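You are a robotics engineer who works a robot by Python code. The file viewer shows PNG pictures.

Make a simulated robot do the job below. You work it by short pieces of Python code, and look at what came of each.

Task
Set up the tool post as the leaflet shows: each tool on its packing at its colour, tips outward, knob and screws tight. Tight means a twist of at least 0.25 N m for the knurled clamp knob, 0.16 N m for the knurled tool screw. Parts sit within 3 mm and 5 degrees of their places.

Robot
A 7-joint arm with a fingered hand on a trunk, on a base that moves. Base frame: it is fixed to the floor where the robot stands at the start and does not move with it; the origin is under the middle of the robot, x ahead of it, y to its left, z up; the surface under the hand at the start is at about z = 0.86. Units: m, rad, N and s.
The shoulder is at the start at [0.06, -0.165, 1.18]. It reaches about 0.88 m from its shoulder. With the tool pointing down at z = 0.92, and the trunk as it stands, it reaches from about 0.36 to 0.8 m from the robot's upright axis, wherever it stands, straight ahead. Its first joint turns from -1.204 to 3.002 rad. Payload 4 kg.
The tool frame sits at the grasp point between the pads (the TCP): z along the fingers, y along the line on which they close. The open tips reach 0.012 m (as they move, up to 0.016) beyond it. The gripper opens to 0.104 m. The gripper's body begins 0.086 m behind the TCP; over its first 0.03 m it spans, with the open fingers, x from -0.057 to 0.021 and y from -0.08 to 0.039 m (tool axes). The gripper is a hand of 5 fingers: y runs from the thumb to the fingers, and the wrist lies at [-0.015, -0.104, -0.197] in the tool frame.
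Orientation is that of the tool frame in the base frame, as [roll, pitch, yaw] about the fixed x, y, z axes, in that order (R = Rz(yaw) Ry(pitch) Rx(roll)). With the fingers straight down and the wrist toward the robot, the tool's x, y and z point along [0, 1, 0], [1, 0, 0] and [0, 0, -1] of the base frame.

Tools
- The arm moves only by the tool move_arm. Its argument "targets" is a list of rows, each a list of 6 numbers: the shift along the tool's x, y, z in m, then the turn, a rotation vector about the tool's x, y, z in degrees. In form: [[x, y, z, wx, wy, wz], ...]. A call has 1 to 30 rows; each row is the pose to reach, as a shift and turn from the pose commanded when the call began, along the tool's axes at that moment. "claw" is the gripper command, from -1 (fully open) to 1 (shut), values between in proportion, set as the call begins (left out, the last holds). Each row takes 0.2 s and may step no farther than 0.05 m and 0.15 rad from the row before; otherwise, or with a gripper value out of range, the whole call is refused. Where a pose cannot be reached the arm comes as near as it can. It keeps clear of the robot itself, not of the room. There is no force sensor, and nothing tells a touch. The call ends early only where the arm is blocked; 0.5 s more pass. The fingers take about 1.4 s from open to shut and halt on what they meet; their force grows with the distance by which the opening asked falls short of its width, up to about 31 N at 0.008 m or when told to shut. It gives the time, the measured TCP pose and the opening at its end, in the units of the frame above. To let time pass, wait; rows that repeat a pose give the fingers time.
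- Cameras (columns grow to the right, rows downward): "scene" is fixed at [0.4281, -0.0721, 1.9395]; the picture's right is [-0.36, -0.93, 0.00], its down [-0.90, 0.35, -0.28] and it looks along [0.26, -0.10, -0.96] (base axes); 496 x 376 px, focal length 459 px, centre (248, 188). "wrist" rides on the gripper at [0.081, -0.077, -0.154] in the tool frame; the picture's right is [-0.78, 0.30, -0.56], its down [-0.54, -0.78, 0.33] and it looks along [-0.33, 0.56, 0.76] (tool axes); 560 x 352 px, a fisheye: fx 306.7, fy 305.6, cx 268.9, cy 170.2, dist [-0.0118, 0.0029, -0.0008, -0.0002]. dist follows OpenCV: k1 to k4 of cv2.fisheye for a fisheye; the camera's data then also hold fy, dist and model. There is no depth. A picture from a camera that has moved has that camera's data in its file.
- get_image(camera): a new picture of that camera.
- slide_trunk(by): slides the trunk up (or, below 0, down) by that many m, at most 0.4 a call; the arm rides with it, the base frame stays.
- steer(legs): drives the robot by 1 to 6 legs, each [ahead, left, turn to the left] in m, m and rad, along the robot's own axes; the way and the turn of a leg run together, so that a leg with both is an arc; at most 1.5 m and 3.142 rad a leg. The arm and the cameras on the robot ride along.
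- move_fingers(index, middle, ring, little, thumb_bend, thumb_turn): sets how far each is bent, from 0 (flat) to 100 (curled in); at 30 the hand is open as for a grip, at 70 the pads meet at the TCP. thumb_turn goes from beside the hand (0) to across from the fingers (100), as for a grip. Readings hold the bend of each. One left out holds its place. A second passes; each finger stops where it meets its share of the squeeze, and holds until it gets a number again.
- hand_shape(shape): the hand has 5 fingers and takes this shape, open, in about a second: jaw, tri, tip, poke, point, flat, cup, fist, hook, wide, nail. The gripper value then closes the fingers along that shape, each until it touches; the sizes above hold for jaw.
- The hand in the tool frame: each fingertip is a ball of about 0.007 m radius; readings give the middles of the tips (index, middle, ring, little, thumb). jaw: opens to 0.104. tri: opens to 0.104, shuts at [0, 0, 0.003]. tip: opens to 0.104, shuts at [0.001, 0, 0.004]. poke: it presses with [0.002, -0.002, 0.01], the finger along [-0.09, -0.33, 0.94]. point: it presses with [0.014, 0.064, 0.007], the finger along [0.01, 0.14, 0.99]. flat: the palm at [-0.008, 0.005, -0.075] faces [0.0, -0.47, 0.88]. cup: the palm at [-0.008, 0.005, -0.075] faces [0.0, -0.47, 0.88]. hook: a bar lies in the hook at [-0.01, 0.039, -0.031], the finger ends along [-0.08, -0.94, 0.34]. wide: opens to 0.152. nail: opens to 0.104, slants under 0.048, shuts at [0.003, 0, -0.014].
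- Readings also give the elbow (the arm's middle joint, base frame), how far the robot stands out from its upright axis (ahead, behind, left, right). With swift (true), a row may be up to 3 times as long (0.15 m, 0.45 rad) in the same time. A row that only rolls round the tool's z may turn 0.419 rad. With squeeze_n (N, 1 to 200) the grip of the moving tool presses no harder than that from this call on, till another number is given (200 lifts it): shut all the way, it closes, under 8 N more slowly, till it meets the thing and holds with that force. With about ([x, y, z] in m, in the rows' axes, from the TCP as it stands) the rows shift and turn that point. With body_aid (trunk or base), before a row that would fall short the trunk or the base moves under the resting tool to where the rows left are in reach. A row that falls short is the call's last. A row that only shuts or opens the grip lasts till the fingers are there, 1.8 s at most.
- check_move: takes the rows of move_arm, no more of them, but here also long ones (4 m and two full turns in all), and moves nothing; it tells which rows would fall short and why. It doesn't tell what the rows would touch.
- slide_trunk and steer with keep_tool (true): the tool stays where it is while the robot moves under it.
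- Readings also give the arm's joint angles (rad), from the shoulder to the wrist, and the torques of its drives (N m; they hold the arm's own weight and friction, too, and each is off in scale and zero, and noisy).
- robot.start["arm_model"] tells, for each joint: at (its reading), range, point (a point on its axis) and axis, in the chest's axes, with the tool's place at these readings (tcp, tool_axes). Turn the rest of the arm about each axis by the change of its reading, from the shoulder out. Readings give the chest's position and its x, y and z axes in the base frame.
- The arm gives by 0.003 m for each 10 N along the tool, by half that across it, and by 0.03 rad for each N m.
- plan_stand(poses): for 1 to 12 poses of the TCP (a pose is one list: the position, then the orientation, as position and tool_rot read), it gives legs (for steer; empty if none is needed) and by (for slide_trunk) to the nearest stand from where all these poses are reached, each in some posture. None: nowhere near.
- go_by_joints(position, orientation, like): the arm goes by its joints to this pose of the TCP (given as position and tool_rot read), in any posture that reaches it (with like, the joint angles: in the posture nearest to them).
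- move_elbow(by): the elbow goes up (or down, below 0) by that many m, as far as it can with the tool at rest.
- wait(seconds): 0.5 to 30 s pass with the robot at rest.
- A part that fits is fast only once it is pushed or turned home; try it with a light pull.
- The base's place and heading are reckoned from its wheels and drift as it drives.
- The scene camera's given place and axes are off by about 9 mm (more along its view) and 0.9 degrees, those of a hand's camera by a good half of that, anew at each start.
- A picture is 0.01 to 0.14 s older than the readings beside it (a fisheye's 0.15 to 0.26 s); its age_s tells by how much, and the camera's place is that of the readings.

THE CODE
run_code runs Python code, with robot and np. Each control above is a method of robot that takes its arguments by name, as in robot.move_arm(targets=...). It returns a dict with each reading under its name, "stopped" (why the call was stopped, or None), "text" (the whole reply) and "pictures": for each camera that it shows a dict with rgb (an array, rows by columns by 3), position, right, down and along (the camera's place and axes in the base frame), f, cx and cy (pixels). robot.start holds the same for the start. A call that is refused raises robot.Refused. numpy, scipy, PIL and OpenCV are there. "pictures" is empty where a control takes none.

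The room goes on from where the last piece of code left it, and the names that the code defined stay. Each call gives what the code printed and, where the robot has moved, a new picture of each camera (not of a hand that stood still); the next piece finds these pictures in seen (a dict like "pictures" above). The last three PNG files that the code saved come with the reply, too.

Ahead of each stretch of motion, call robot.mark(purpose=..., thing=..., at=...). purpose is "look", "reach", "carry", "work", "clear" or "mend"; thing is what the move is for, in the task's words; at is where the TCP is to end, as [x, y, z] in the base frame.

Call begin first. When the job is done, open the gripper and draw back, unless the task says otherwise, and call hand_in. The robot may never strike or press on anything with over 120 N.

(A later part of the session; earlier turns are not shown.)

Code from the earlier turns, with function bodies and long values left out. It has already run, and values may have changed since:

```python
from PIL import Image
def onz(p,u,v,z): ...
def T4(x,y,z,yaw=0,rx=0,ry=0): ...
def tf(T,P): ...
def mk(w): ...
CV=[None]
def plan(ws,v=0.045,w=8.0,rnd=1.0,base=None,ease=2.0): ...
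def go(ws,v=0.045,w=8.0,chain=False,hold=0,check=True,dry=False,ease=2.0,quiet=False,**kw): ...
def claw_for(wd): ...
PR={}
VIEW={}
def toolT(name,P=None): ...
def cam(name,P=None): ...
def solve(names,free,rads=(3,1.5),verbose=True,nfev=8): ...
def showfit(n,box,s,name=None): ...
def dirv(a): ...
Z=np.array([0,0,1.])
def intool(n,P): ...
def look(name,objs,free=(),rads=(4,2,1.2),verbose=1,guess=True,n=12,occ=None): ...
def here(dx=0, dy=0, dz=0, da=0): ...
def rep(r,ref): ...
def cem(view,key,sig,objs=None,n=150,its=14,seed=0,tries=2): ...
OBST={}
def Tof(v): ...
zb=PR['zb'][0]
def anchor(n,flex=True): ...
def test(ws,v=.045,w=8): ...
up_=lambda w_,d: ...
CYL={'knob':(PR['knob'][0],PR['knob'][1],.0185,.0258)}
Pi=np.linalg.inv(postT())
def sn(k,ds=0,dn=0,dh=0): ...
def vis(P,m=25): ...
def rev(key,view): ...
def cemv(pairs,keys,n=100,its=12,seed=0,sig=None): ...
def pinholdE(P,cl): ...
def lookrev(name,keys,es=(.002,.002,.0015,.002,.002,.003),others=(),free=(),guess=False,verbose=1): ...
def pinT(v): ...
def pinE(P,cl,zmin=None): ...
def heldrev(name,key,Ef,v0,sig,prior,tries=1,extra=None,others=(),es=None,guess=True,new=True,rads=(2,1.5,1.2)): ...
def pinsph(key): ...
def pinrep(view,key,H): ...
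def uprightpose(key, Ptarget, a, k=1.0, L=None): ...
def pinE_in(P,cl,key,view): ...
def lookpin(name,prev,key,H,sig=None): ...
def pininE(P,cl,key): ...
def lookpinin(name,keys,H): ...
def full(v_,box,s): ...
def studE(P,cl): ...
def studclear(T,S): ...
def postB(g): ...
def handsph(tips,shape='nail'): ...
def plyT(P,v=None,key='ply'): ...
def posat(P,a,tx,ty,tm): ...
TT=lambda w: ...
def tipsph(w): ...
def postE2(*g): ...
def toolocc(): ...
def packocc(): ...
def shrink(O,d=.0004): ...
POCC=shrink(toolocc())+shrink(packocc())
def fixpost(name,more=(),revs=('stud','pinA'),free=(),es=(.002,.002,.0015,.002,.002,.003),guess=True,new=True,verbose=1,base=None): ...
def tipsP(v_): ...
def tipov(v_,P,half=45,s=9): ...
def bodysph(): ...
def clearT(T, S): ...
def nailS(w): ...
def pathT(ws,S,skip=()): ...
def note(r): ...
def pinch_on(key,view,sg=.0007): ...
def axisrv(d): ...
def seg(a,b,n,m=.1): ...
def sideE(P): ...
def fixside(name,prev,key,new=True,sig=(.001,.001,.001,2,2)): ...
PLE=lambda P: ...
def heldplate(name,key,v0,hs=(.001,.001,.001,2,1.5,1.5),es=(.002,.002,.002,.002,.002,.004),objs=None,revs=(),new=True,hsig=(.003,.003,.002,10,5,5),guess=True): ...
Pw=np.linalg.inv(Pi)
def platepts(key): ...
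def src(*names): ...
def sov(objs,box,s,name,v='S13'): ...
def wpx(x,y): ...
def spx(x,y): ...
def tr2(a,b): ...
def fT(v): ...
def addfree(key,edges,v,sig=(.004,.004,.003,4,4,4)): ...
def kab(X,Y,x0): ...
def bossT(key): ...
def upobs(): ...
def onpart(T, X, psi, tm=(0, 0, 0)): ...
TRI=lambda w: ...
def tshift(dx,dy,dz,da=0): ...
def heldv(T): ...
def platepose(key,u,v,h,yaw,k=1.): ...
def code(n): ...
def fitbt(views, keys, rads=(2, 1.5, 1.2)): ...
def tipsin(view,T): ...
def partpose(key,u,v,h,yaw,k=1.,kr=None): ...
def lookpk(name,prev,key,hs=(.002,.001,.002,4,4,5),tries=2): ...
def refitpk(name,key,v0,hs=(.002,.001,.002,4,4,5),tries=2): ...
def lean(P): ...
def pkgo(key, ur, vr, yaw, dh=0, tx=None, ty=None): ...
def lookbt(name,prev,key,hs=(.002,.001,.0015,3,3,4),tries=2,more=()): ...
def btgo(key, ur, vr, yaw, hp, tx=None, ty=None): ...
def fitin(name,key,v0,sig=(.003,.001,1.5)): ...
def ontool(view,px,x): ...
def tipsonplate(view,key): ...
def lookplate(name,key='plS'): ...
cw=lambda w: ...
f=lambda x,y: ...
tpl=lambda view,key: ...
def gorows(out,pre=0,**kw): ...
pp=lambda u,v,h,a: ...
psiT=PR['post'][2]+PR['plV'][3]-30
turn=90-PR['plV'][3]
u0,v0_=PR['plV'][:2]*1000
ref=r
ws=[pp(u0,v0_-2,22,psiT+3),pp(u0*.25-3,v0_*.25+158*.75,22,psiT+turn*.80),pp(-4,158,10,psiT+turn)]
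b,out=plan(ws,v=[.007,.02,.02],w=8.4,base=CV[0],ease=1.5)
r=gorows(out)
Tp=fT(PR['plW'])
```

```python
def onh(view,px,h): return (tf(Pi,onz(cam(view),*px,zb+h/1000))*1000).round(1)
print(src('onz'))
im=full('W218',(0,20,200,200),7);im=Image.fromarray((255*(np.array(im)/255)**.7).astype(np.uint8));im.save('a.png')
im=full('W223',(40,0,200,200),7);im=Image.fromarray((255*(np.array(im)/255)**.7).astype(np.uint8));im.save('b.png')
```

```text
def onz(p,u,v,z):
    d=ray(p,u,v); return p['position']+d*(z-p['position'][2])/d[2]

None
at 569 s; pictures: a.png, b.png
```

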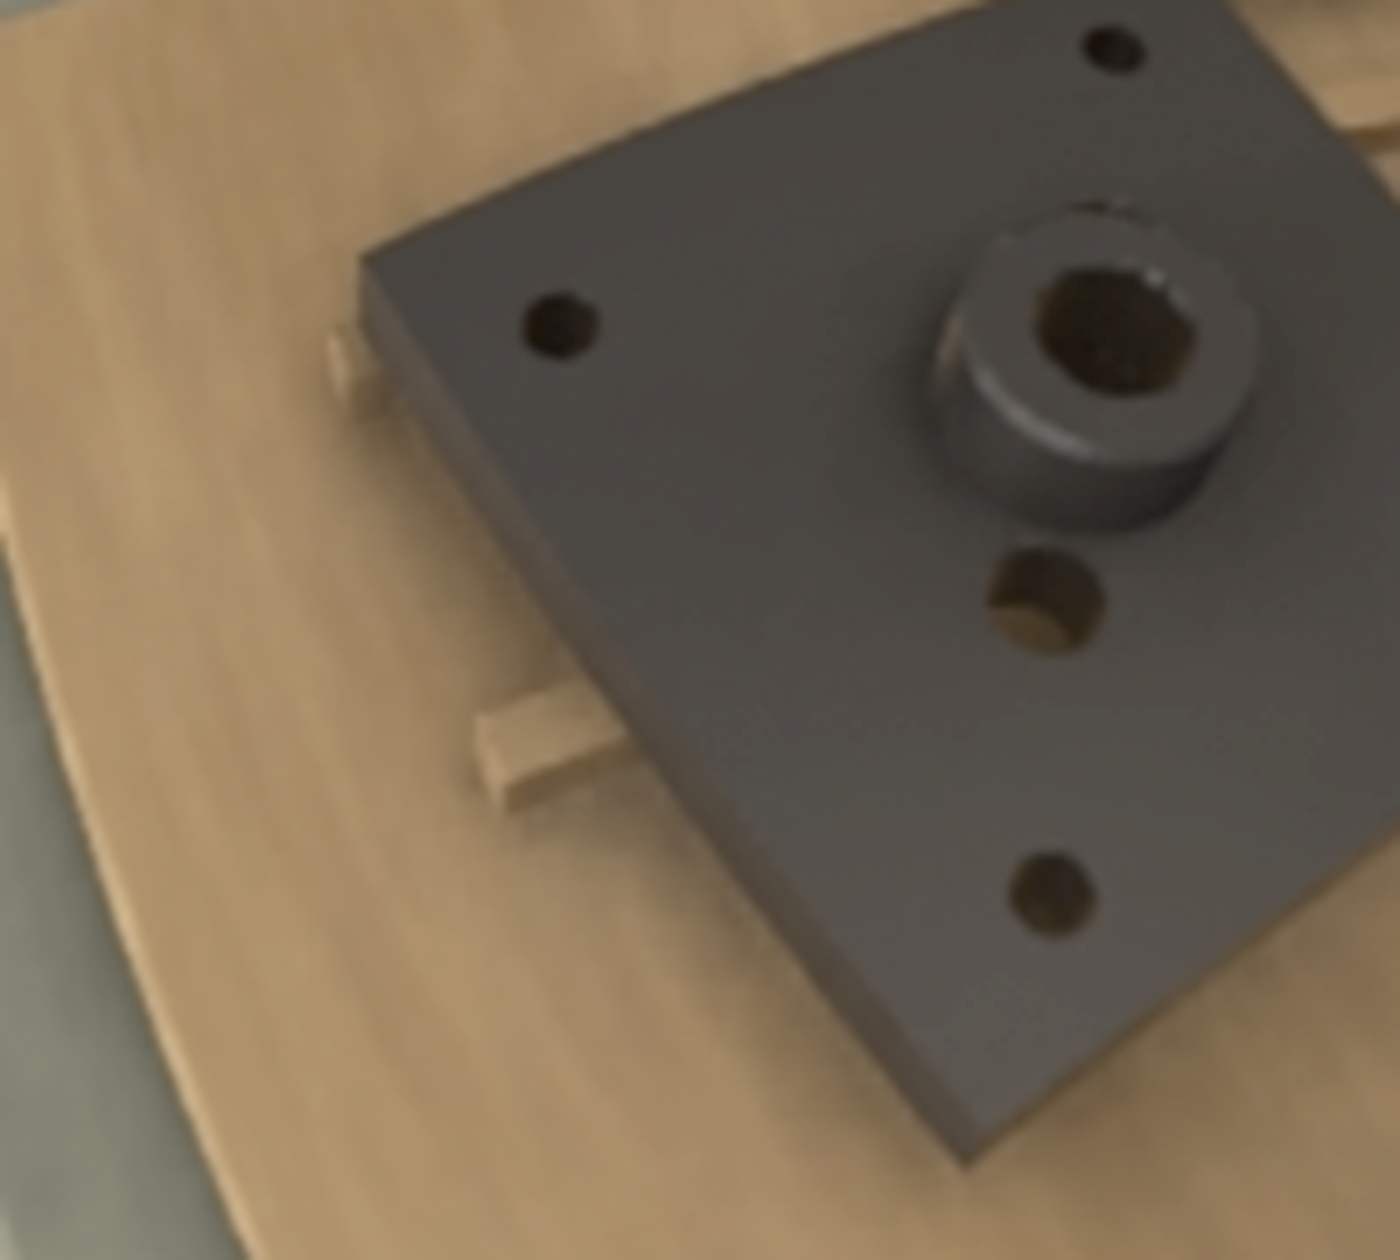

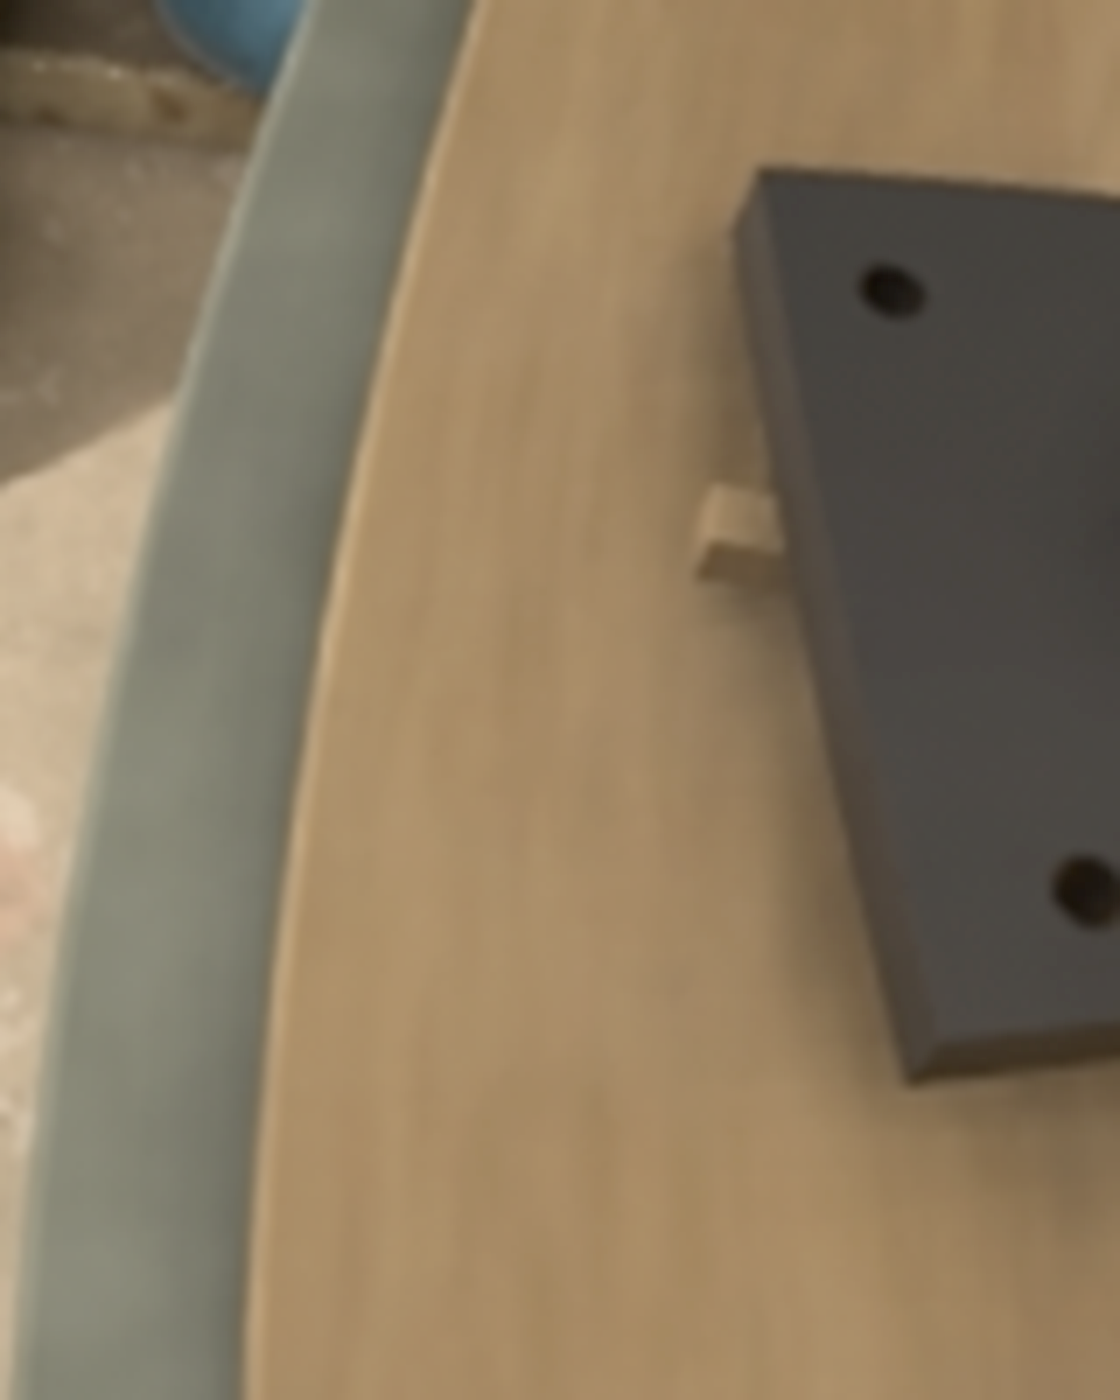

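```python
g=lambda x,y:(x/7-.5+.07,20+y/7-.5+.07);h_=lambda x,y:(40+x/7-.43,y/7-.43)
print('R rail end',onh('W218',g(480,712),7.4),onh('W218',g(507,780),7.4),'L rail end',onh('W218',g(335,330),7.4),onh('W218',g(352,385),7.4))
print('R rail end',onh('W223',h_(712,485),7.4),onh('W223',h_(712,540),7.4),onh('W223',h_(695,578),0))
for p_ in((480,10),(415,240),(352,500),(310,750),(275,1000)): print('board',onh('W223',h_(*p_),0))
for p_ in((10,510),(125,920),(250,1245)): print('board',onh('W218',g(*p_),0))
for p_ in((310,10),(205,320),(150,550),(80,850)): print('table',onh('W223',h_(*p_),-9))
pE=np.array([0,-.048,.0025]);pF=np.array([0,.034,.0037])
def hookpose(T,tx=-20):
    # tool pose with the thumb (tool pE) under the plate's -x edge; T = plate frame
    a=np.degrees(np.arctan2(T[1,0],T[0,0]));return posat(tf(T,[-.0561-.0046,0,-.0055]),a,tx,0,pE)
Tq=Pw@T4(-.069,.300,.0074,0);wq=hookpose(Tq);print(wq,(tf(np.linalg.inv(Tq)@Tof(mk(wq)),np.array([pE,pF]))*1000).round(1))
ws=[pp(-16,275,30,-12.5),pp(-16,275,7.4,-12.5),pp(-69,300,7.4,-25),wq,hookpose(Pw@T4(-.06,.29,.025,10)),hookpose(Pw@T4(-.03,.18,.03,90)),hookpose(Pw@T4(-.025,.15,.11,90)),hookpose(Pw@T4(0,0,.11,90)),hookpose(Pw@T4(0,0,.0498,90))]
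test(ws)
```

```text
R rail end [-79.7 279.4   7.4] [-79.8 271.6   7.4] L rail end [-79.9 328.7   7.4] [-80.1 321.    7.4]
R rail end [-81.8 277.9   7.4] [-81.2 270.4   7.4] [-81.3 270.4   0. ]
board [-121.2  357.9    0. ]
board [-121.2  313.8    0. ]
board [-121.6  273.9    0. ]
board [-121.3  242.2    0. ]
board [-121.6  214.5    0. ]
board [-119.1  326.8    0. ]
board [-119.8  277.9    0. ]
board [-120.   243.8    0. ]
table [-144.9  362.4   -9. ]
table [-144.9  304.3   -9. ]
table [-144.   270.4   -9. ]
table [-144.8  233.1   -9. ]
(array([0.658 , 0.1302, 0.8902]), np.float64(-25.26698512923593), -20, 0) [[-60.7   0.   -5.5]
 [ 16.8  -0.   21.4]]
31 every row is in reach
fingertips at the last pose, as now bent (base frame): [[0.593, -0.185, 0.93], [0.609, -0.196, 0.931], [0.61, -0.227, 0.993], [0.62, -0.234, 0.997], [0.599, -0.19, 0.933]]
at 571 s; pictures: scene, wrist
```

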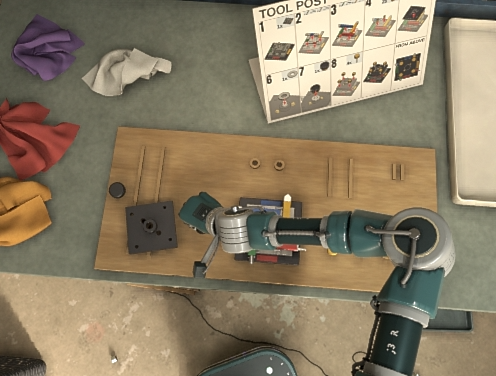

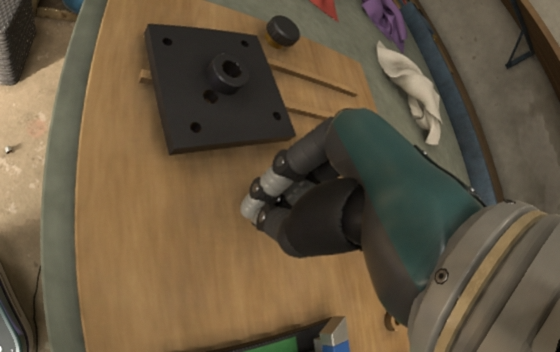

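```python
OBST['plate']=(Tp,OBST['plate'][1])
for k_,(a_,b_) in(('railL',(.3215,.3295)),('railR',(.2715,.2795))): OBST[k_]=(OBST[k_][0],[(-.080,.1898,a_,b_,0,.0074)])
u0,v0_=PR['plW'][:2]*1000;uT,vT=-70,300
psiD=np.degrees(np.arctan2(v0_-vT,u0-uT))+PR['post'][2];print(psiD)
TMT=np.array([0,.002,0.])
wg=pp(u0,v0_,8.4,psiD)
ws=[pp(-8,190,27,psiD+60),up_(wg,.022),up_(wg,.010)]
pathT(ws,TRI(.04))
robot.mark(purpose='mend',thing='top plate (slide it to overhang the board edge, for a grip under its edge)',at=[float(x) for x in pp(uT,vT,8.4,psiD)[0]])
r=go(ws,v=[.025,.025,.007],w=8.3,hold=1,chain=True,claw=claw_for(.040));ref=r;print(r['fingertips'])
lookplate('W224','plW')
```

```text
-50.09871917646017
{'plate': (2.2, 0.98, 85), 'board': (24.6, 0.0, 0), 'railR': (25.3, 0.98, 0), 'table': (33.6, 0.0, 0), 'railL': (39.5, 0.98, 15), 'post': (55.6, 0.0, 15)}
t 574.4 pose [0.7102, 0.0789, 0.9133, -50.3512, -0.0913, -0.1146] w 0.0399 stopped None | err mm [ 1.3 -0.5  0.1] [-0.25 -0.09 -0.11]
   q [1.356, 0.112, -1.728, 1.358, 0.859, -1.719, 2.164] tau [21.83, -2.05, 6.0, 2.28, -0.52, -0.42, -0.16] tips [0.0089, 0.0271, 0.0038] [-0.0008, -0.0287, 0.0035] chest z 1.2615
[[0.0089, 0.0271, 0.0038], [-0.0079, 0.0268, 0.0037], [-0.0249, -0.0069, -0.0548], [-0.0359, -0.0083, -0.0624], [-0.0008, -0.0287, 0.0035]]
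e_W224 [-0.0006 -0.0004  0.0003  0.0007 -0.0002  0.0007] +- [0.0001 0.0001 0.0002 0.0019 0.0019 0.0018]
{'W224': (74, 0.27)} cost 31.1 0.3
boss top in tool [0.4 3.1 9.6] tips [[8.9, 27.1, 3.8], [-0.8, -28.7, 3.5]]
at 574 s; pictures: scene, wrist
```

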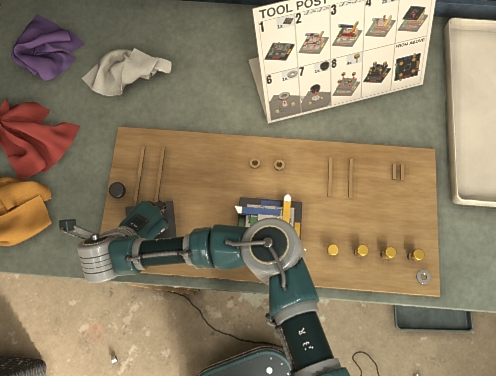

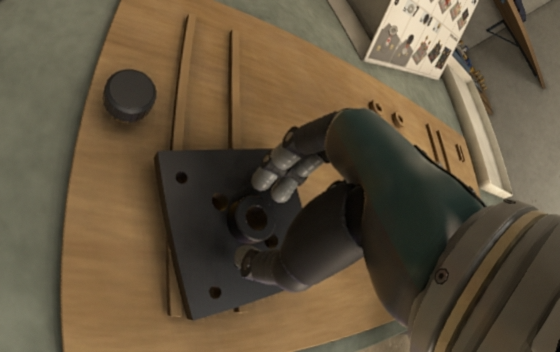

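```python
anchor('W224',flex=False)
r=go([tshift(0,0,9.3),tshift(0,-52,9.3)],v=[.005,.009],chain=True,ease=1);rep(r,ref)
look('W225',[])
addfree('plX',lambda P:PLE(P),np.r_[-.057,.294,.0074,12.8,0,0],(.01,.01,.002,10,3,3))
cem('W225','plX',(.004,.004,.001,5,1,1),n=100,its=12,tries=2);VIEW['W225']['objs']=['plX'];solve(['W225'],['plX'],(2,1.5,1.2))
Tp=fT(PR['plX']);print((intool('W225',tf(Tp,[0,0,.0257]))*1000).round(1))
showfit('W225',(40,60,400,352),4,'a.png')
```

```text
t 576.6 pose [0.6774, 0.1182, 0.9041, -50.4658, -0.1485, -0.1146] w 0.0417 stopped None | err mm [ 2.8 -1.7  1.1] [-0.32 -0.17 -0.09]
   q [1.312, 0.026, -1.723, 1.37, 0.841, -1.789, 2.246] tau [19.92, -4.5, 6.38, 3.96, -0.06, -0.06, -0.16] tips [0.0089, 0.0287, 0.0038] [-0.0008, -0.0287, 0.0035] chest z 1.2615
z 0.9041 cmd 0.903 F [ 2.8 -2.8 -0.3] tips [0.0089, 0.0287, 0.0038] [-0.0008, -0.0287, 0.0035] w 0.0417
plX [-0.0548  0.2935  0.0084 12.632  -0.3141 -0.2786] +- [0.0015 0.0015 0.0012 0.2115 0.5    0.3143]
e_W225 [-0.      0.     -0.0005  0.      0.     -0.    ] +- [0.0015 0.0015 0.0012 0.002  0.002  0.002 ]
{'W225': (76, 0.2)} cost 32.0 0.4
[ 1.3 10.2  0. ]
at 577 s; pictures: scene, wrist, a.png
```

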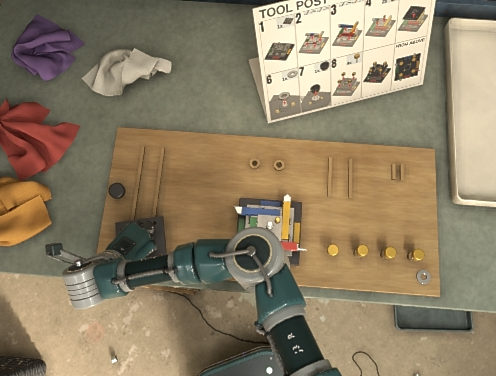

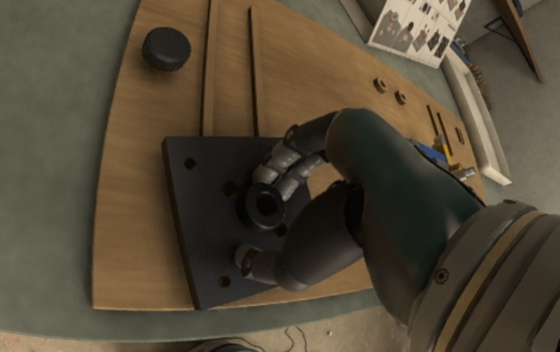

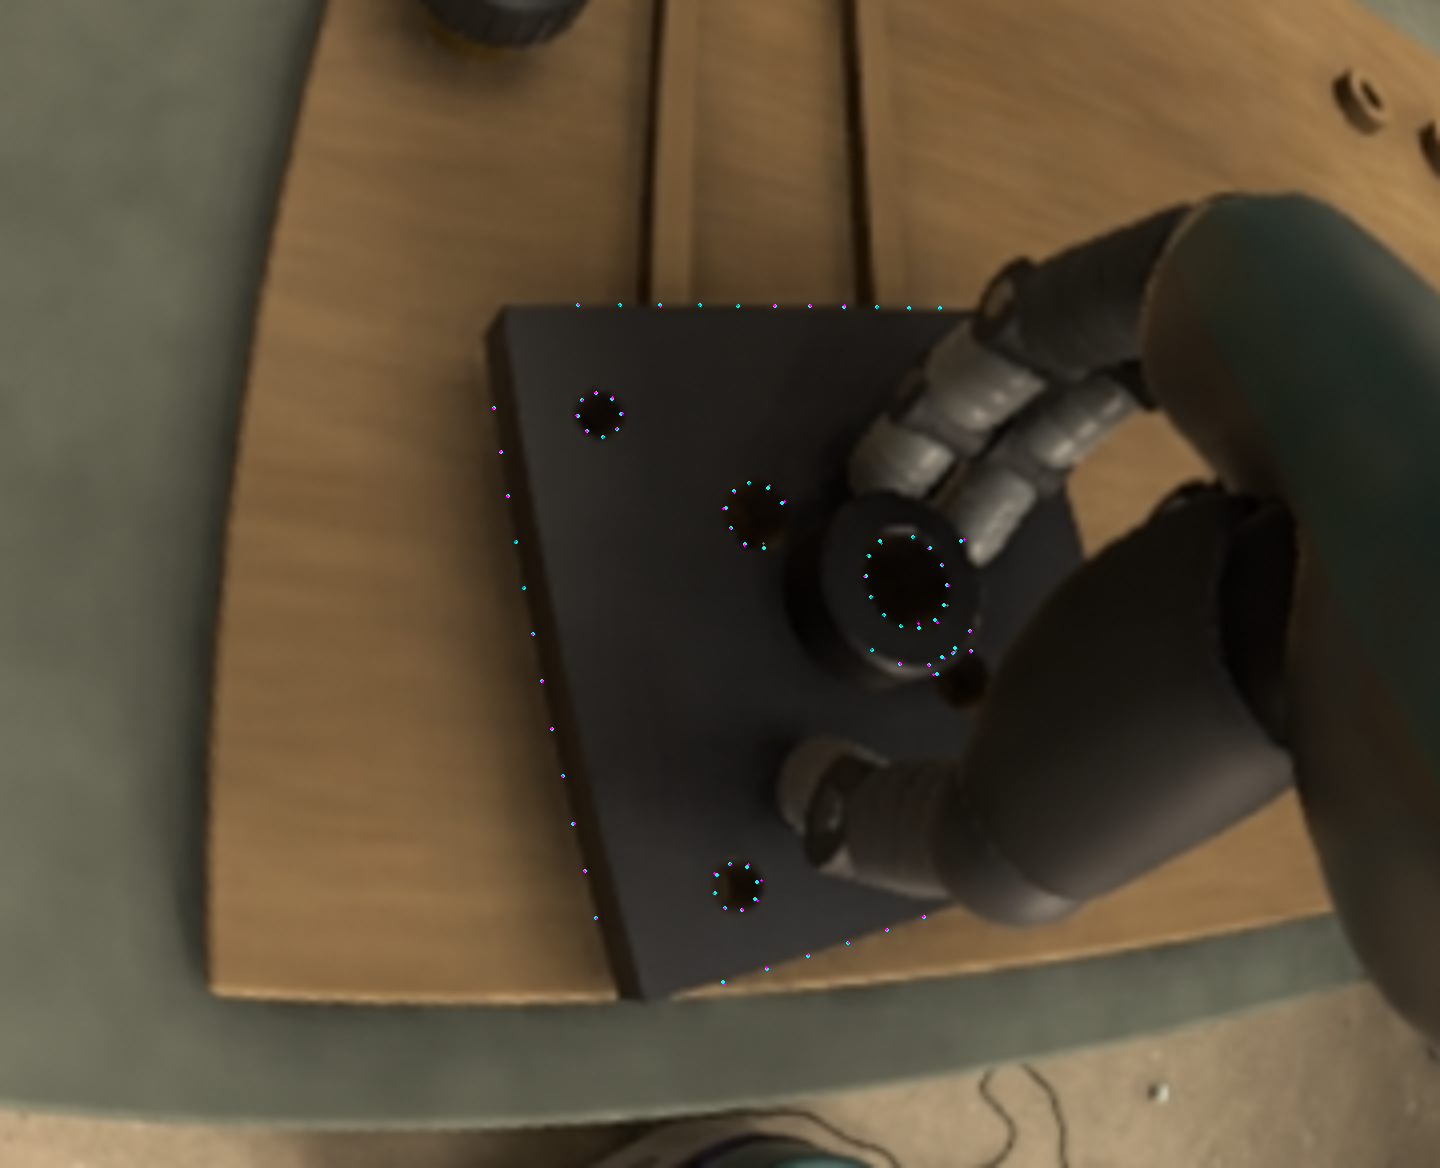

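```python
k=lambda x,y:(40+x/4-.38,60+y/4-.38)
print([onh('W225',k(*p_),0) for p_ in((300,997),(500,1000),(900,972),(1200,930))])
r=go([tshift(0,-17.5,0)],v=.006,chain=True,ease=1.5);rep(r,ref)
look('W226',[])
addfree('plY',lambda P:PLE(P),np.r_[-.070,.301,.0074,12.6,0,0],(.01,.01,.002,10,3,3))
cem('W226','plY',(.003,.003,.001,3,1,2),n=100,its=12,tries=1);VIEW['W226']['objs']=['plY'];solve(['W226'],['plY'],(2,1.5,1.2))
Tp=fT(PR['plY']);print((intool('W226',tf(Tp,[0,0,.0257]))*1000).round(1))
showfit('W226',(40,60,400,352),4,'a.png')
```

```text
[array([-122.1,  385.5,    0. ]), array([-121.9,  353.4,    0. ]), array([-120.6,  277.8,    0. ]), array([-120.2,  196.5,    0. ])]
t 578.1 pose [0.6665, 0.1315, 0.9035, -50.6373, -0.2631, -0.2292] w 0.0403 stopped None | err mm [ 3.2 -1.9  0.5] [-0.49 -0.28 -0.21]
   q [1.312, -0.007, -1.733, 1.367, 0.853, -1.803, 2.278] tau [19.33, -4.76, 6.36, 4.92, 0.1, 0.27, -0.18] tips [0.009, 0.0264, 0.0041] [0.0006, -0.0288, 0.0029] chest z 1.2608
z 0.9035 cmd 0.903 F [ 3.5 -4.1  0.4] tips [0.009, 0.0264, 0.0041] [0.0006, -0.0288, 0.0029] w 0.0403
plY [-0.0709  0.3011  0.0086 13.1805 -0.0228 -0.1658] +- [0.0015 0.0015 0.0012 0.2011 0.4785 0.301 ]
e_W226 [ 0.     -0.     -0.0007  0.     -0.      0.    ] +- [0.0015 0.0015 0.0012 0.002  0.002  0.002 ]
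{'W226': (75, 0.21)} cost 28.3 0.6
[0.6 8.6 0. ]
at 578 s; pictures: scene, wrist, a.png
```

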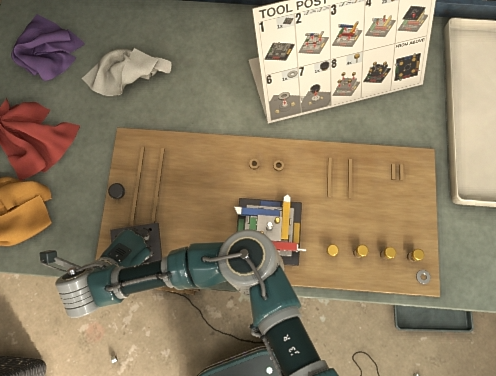

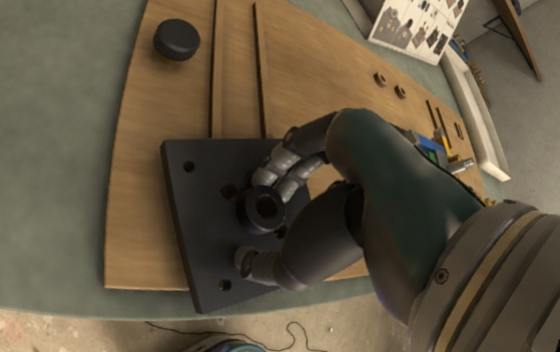

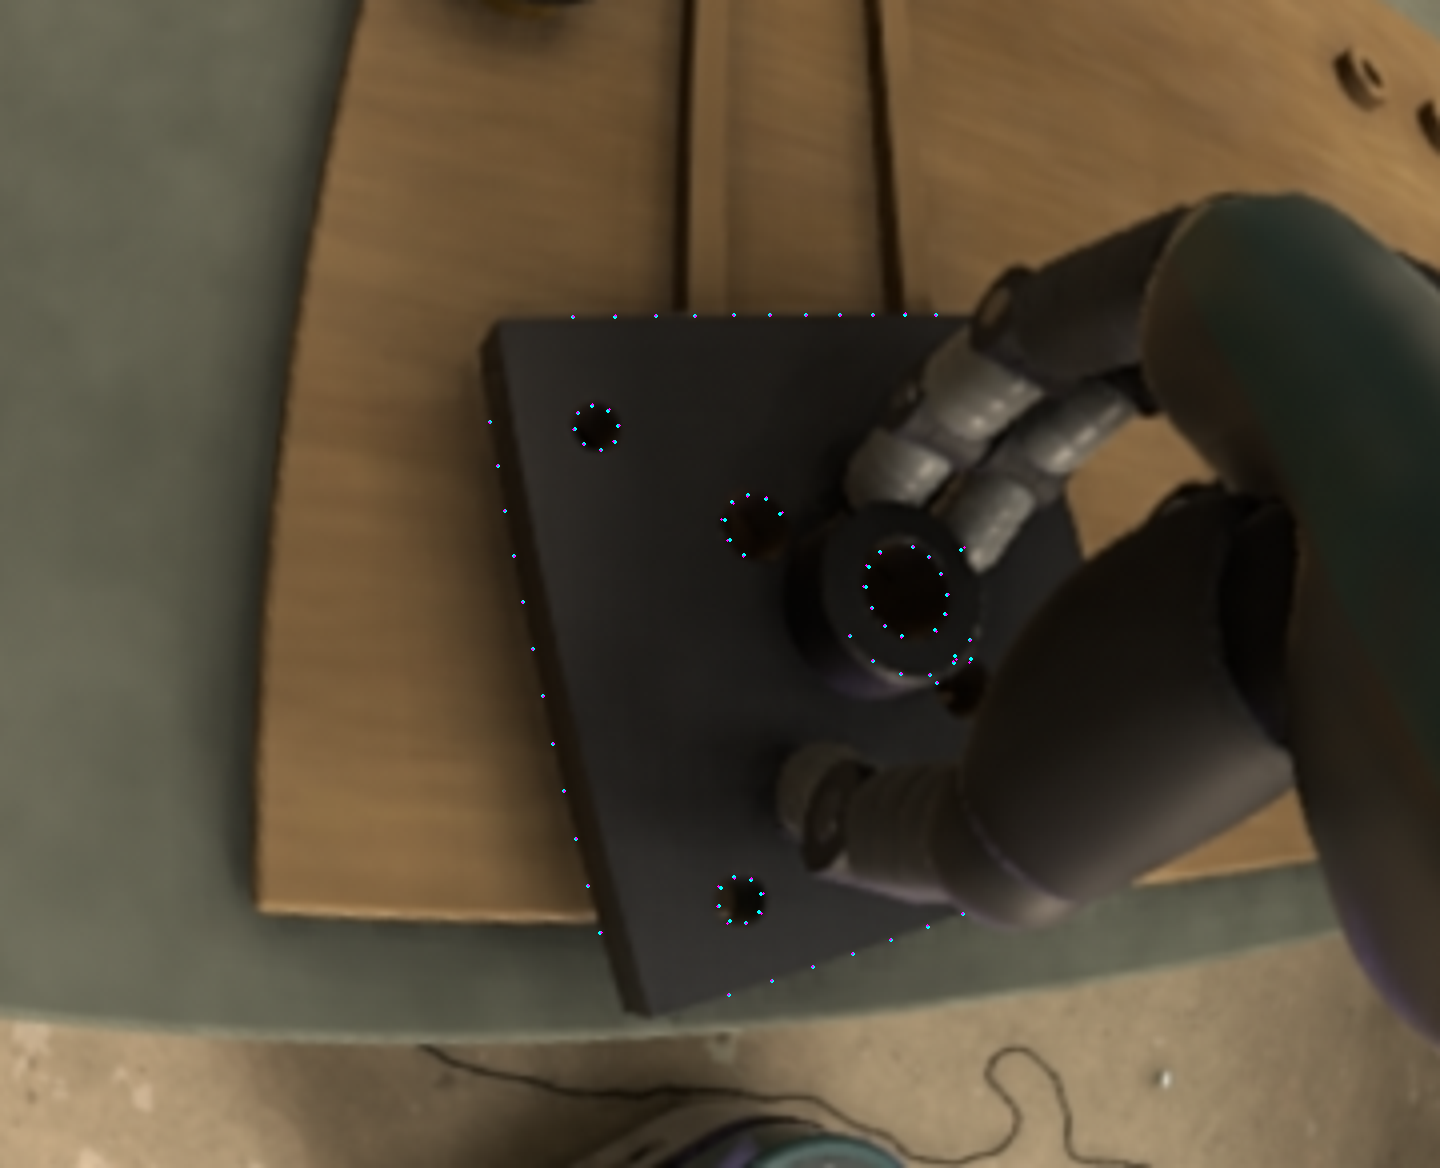

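```python
for v_,o,s_,dip,pip in(('W211',(103,59),4,(765,250),(820,212)),('W215',(100,60),4,(717,330),(792,275)),('W214',(100,80),4,(697,292),(780,212)),('W216',(153,109),5,(565,258),(683,137)),('W165',(160,110),3,(302,183),(368,105))):
    t_=np.array(VIEW[v_]['p']['r']['fingertips'][0])*1000
    for dx in(7.5,9):
        d_=ontool(v_,(o[0]+dip[0]/s_-.4,o[1]+dip[1]/s_-.4),t_[0]+dx);p_=ontool(v_,(o[0]+pip[0]/s_-.4,o[1]+pip[1]/s_-.4),t_[0]+dx+.5)
        print(v_,t_,d_,p_,'len',np.hypot(*(d_-t_)[1:]).round(1),np.hypot(*(p_-d_)[1:]).round(1),'slant',np.degrees(np.arctan2(d_[1]-t_[1],t_[2]-d_[2])).round(0))
```

```text
W211 [ 5.4 70.8 -3.6] [ 12.9  68.6 -19.7] [ 13.4  67.  -36. ] len 16.2 16.4 slant -8.0
W211 [ 5.4 70.8 -3.6] [ 14.4  65.3 -22.9] [ 14.9  63.6 -38.8] len 20.1 16.0 slant -16.0
W215 [ 6.1 51.4  3.7] [13.6 52.8 -9.7] [ 14.1  52.9 -31.2] len 13.5 21.5 slant 6.0
W215 [ 6.1 51.4  3.7] [ 15.1  49.8 -13.1] [ 15.6  49.9 -34.1] len 16.9 21.0 slant -5.0
W214 [ 5.1 36.2  5.1] [12.6 45.6 -5.8] [ 13.1  52.3 -27.1] len 14.4 22.3 slant 41.0
W214 [ 5.1 36.2  5.1] [14.1 42.8 -9.2] [ 14.6  49.2 -30.1] len 15.7 21.9 slant 25.0
W216 [ 8.4 26.9  3.5] [15.9 36.7 -4.8] [ 16.4  45.9 -27.9] len 12.8 24.9 slant 50.0
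W216 [ 8.4 26.9  3.5] [17.4 33.9 -8.5] [ 17.9  42.9 -31.1] len 13.9 24.3 slant 30.0
W165 [ 9.8 16.6  3.7] [17.3 26.  -6.2] [ 17.8  38.5 -25.5] len 13.7 23.0 slant 44.0
W165 [ 9.8 16.6  3.7] [18.8 23.4 -9.9] [ 19.3  35.6 -28.8] len 15.2 22.5 slant 27.0
at 578 s; pictures: none, as the robot has not moved
```

```python
PR['plY'][2]=.0074;PR['plY'][4:]=0;Tp=fT(PR['plY']);OBST['plate']=(Tp,OBST['plate'][1])
aP=PR['post'][2]+PR['plY'][3]
pE=np.array([0.0005,-.0495,.003])
tp=lambda x,z,tx,y=0:posat(tf(Tp,np.array([x,y,z])/1000),aP,tx,0,pE)
v=CV[0];w0=(v[:3]+Z*.005+dirv(v[3])*.002,v[3]+3,0,0)
ws=[w0,tp(-70,29,0),tp(-69,10,-12)]
for w_ in ws[1:]+[tp(-67.5,-6,-19),tp(-62.5,-6,-19)]: print((tf(np.linalg.inv(Tp)@Tof(mk(w_)),np.array([pE,[0,.048,.004]]))*1000).round(1).tolist())
pathT(ws+[tp(-67.5,-6,-19)],TRI(.083))
robot.mark(purpose='mend',thing='top plate (hook the thumb under its edge, fingers behind the boss)',at=[float(x) for x in tp(-62.5,-6,-19)[0]])
r=go(ws,v=.008,w=7,hold=1,chain=True,claw=claw_for(.083));ref=r;print(r['fingertips'])
lookplate('W227','plY')
tipl=lambda view:(tf(np.linalg.inv(Tp)@toolT(view),np.array(VIEW[view]['p']['r']['fingertips'])[[0,1,4]])*1000).round(1).tolist()
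print(tipl('W227'))
tipov('W227',tf(toolT('W227'),[0,0,0]),150,4).save('a.png')
```

```text
[[-70.0, -0.0, 29.0], [27.5, -0.5, 28.0]]
[[-69.0, -0.0, 10.0], [26.6, -0.5, 29.3]]
[[-67.5, -0.0, -6.0], [25.0, -0.5, 24.8]]
[[-62.5, -0.0, -6.0], [30.0, -0.5, 24.8]]
{'table': (2.4, 0.97, 15), 'plate': (2.5, 0.97, 0), 'board': (8.5, 0.97, 15), 'railR': (15.8, 0.0, 85), 'railL': (18.9, 0.97, 0), 'knob': (92.1, 0.61, 86)}
t 580.7 pose [0.6524, 0.1287, 0.9007, -12.4095, -11.9515, -0.1154] w 0.0816 stopped None | err mm [ 1.6 -0.1  0.6] [-0.32  0.05 -0.12]
   q [1.374, 0.141, -1.953, 1.731, 0.492, -1.555, 2.042] tau [20.4, -1.62, 6.63, 3.24, -0.57, -0.64, -0.12] tips [0.0077, 0.0484, 0.0045] [-0.0003, -0.0496, 0.004] chest z 1.2657
[[0.0077, 0.0484, 0.0045], [-0.0075, 0.0492, 0.0048], [-0.0249, -0.0069, -0.0548], [-0.0359, -0.0083, -0.0624], [-0.0003, -0.0496, 0.004]]
e_W227 [ 0.0001 -0.0019 -0.0017  0.0001 -0.0005  0.0003] +- [0.0002 0.0002 0.0003 0.0017 0.0019 0.0018]
{'W227': (73, 0.28)} cost 30.1 0.8
boss top in tool [ 1.2 21.  -0.1] tips [[7.7, 48.4, 4.5], [-0.3, -49.6, 4.0]]
[[27.8, 6.5, 26.8], [28.6, -8.7, 26.7], [-68.2, -1.4, 7.1]]
at 581 s; pictures: scene, wrist, a.png
```

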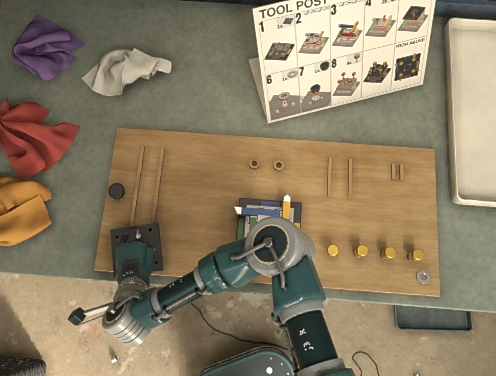

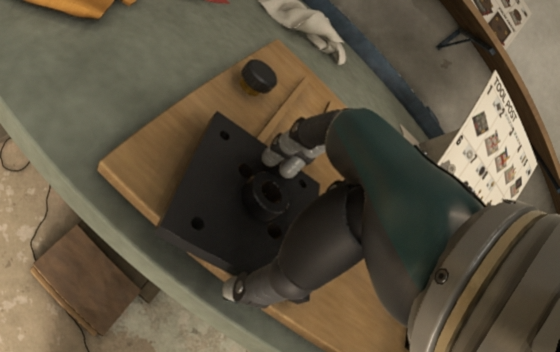

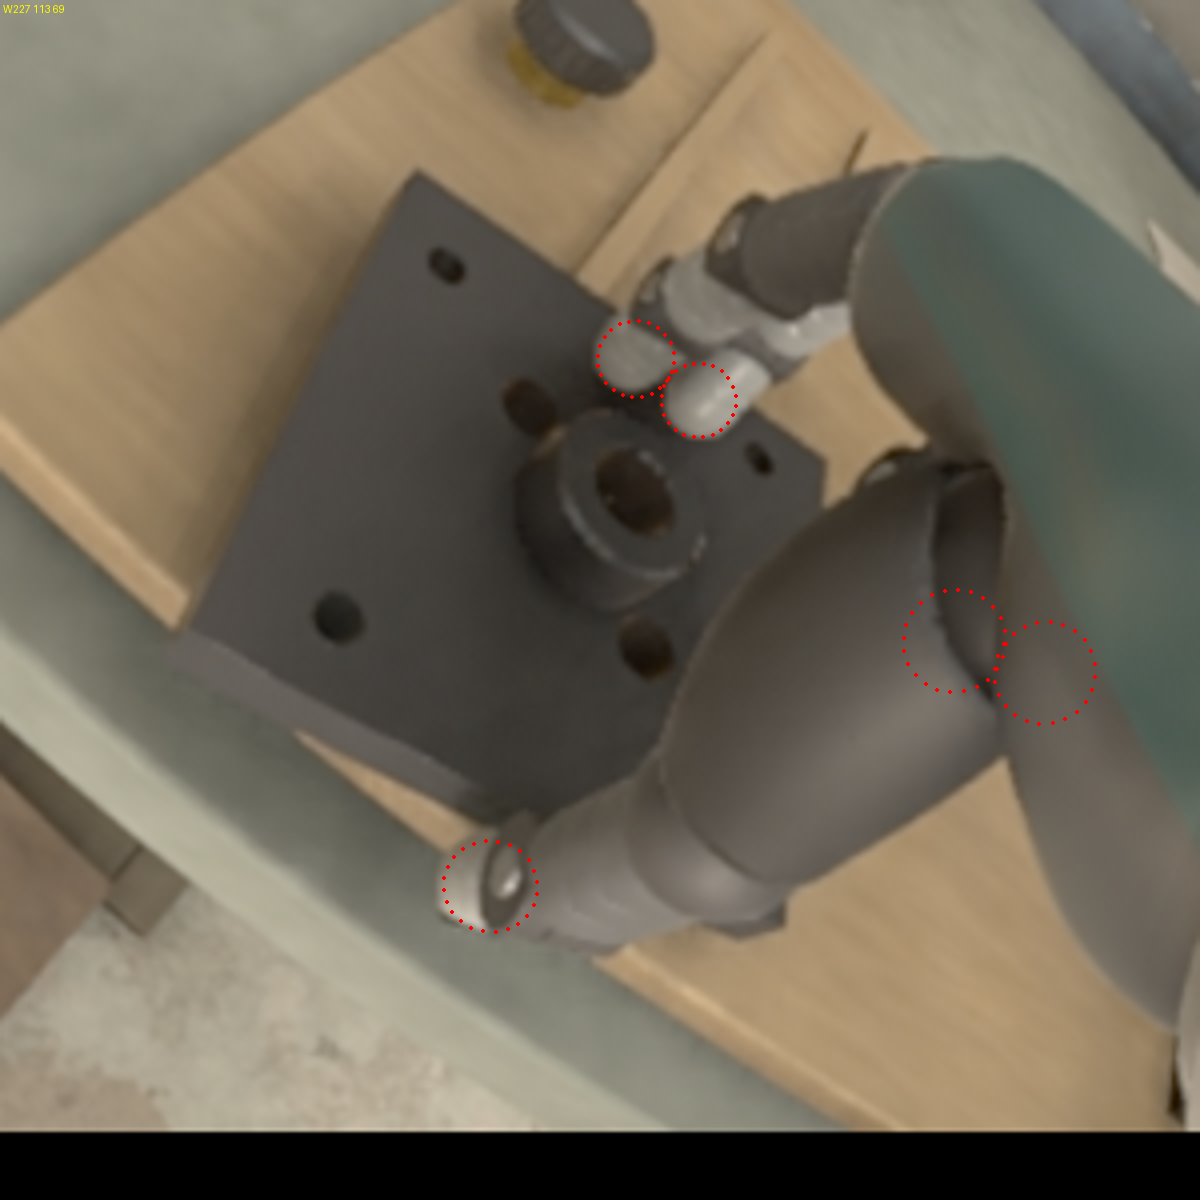

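```python
anchor('W227',flex=False);pE=np.array([0.0,-.0496,.004])
r=go([tp(-67,-4,-17.5),tp(-62.8,-6.3,-18.5)],v=.004,w=4,hold=1,chain=True);rep(r,ref)
lookplate('W228','plY');print(tipl('W228'))
tipov('W228',tf(toolT('W228'),[0,0,0]),150,4).save('a.png')
```

```text
t 581.9 pose [0.6574, 0.1283, 0.893, -12.4027, -18.6551, -0.1166] w 0.0816 stopped None | err mm [ 2.4 -0.2  2.9] [-0.32 -0.16 -0.12]
   q [1.346, 0.106, -2.011, 1.717, 0.37, -1.614, 2.105] tau [18.96, -2.61, 5.96, 2.58, -0.76, -0.54, -0.11] tips [0.0077, 0.0484, 0.0045] [-0.0003, -0.0496, 0.004] chest z 1.2657
z 0.893 cmd 0.8901 F [-1.7 -0.9  1.8] tips [0.0077, 0.0484, 0.0045] [-0.0003, -0.0496, 0.004] w 0.0816
e_W228 [-0.0003 -0.0008 -0.0013  0.0004 -0.0006 -0.0018] +- [0.0003 0.0002 0.0003 0.0017 0.0018 0.0018]
{'W228': (64, 0.2)} cost 20.0 0.8
boss top in tool [-0.  20.9 -5. ] tips [[7.7, 48.4, 4.5], [-0.3, -49.6, 4.0]]
[[29.1, 7.7, 25.4], [29.9, -7.5, 25.4], [-64.0, -0.2, -5.4]]
at 582 s; pictures: scene, wrist, a.png
```

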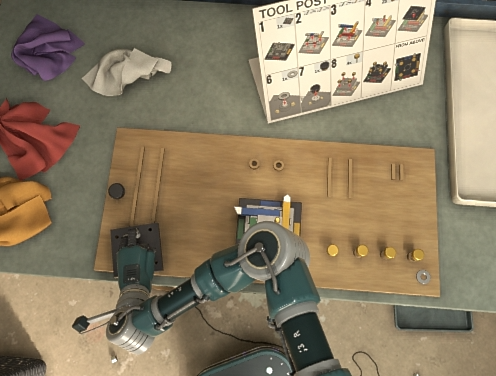

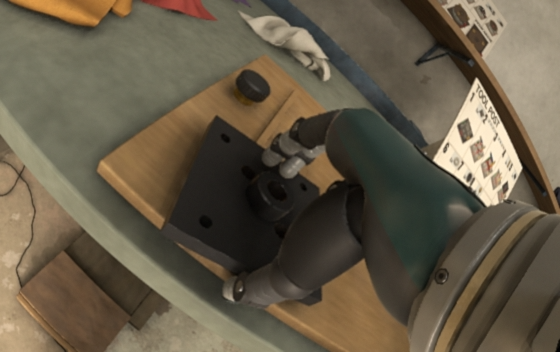

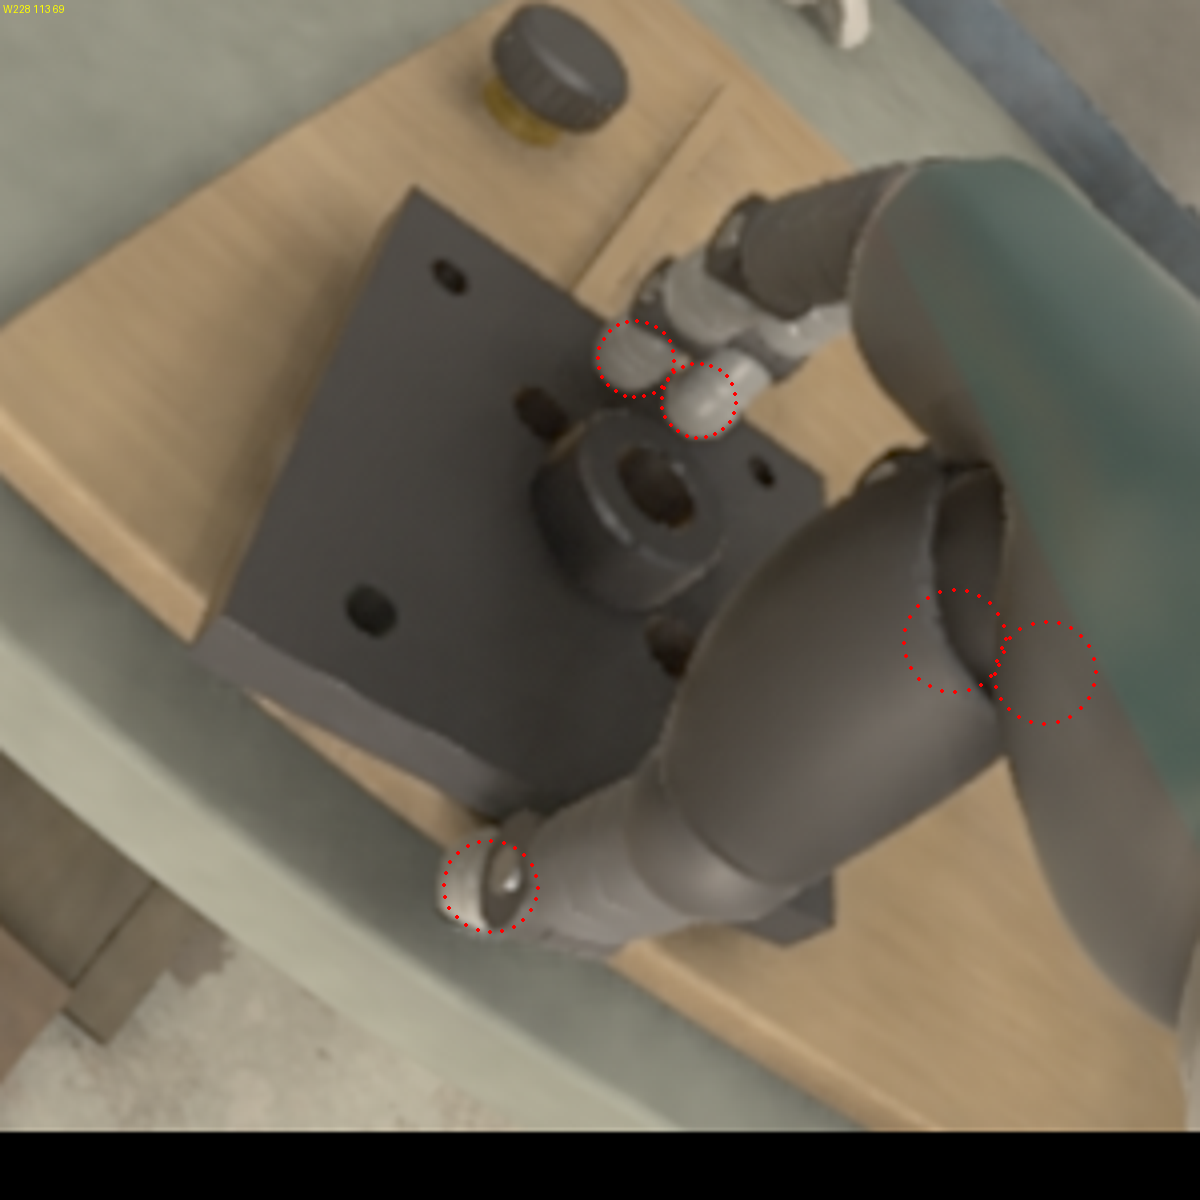

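```python
r=go([here(0,.001,-.0015)],v=.001,ease=1,hold=7,chain=True,check=False,claw=1);rep(r,ref);print(r['fingertips'],r['bend'])
vh=heldv(np.linalg.inv(toolT('W228'))@Tp);print(vh)
T=heldplate('W229','hp229',vh,hs=(.0015,.002,.002,2,3,3),es=None,objs=[]);print(bossT('hp229'),tipsonplate('W229','hp229'))
tipov('W229',tf(toolT('W229'),[0,0,0]),150,4).save('a.png')
```

```text
t 585.3 pose [0.6554, 0.1282, 0.8922, -12.46, -18.6551, -0.1166] w 0.0638 stopped None | err mm [-0.6 -0.   3.6] [-0.37 -0.16 -0.12]
   q [1.342, 0.106, -2.012, 1.714, 0.37, -1.613, 2.105] tau [20.67, -1.79, 6.29, 1.11, -1.04, -0.73, -0.1] tips [0.0089, 0.035, 0.004] [-0.0003, -0.045, 0.0035] chest z 1.2649
z 0.8922 cmd 0.8886 F [-5.  -0.4  2.1] tips [0.0089, 0.035, 0.004] [-0.0003, -0.045, 0.0035] w 0.0638
[[0.0089, 0.035, 0.004], [-0.0089, 0.0351, 0.0026], [-0.0253, -0.0039, -0.0657], [-0.0365, -0.0052, -0.0711], [-0.0003, -0.045, 0.0035]] [48.0, 49.0, 100.0, 100.0, 44.0, 99.0]
[  0.       0.0127   0.0193  89.8736   0.1904 -18.6117]
hp229 [  0.0013   0.0131   0.018   89.6823   0.8413 -18.8119] +- [0.0001 0.0003 0.0004 0.1701 0.3085 0.1981]
e_W229 [-0. -0.  0. -0. -0.  0.] +- [0.0015 0.0015 0.0015 0.002  0.002  0.002 ]
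{'W229': (56, 0.18)} cost 15.0 0.6
plate in post frame: uvh [-70.1 302.2   9. ] yaw 13.26 normal (deg u,v) [ 0.34 -0.52]
[ 0.9 21.4 -6.3] [[16.3, 7.8, 20.2], [15.8, -10.0, 21.8], [-59.7, -1.3, -5.0]]
at 585 s; pictures: scene, wrist, a.png
```

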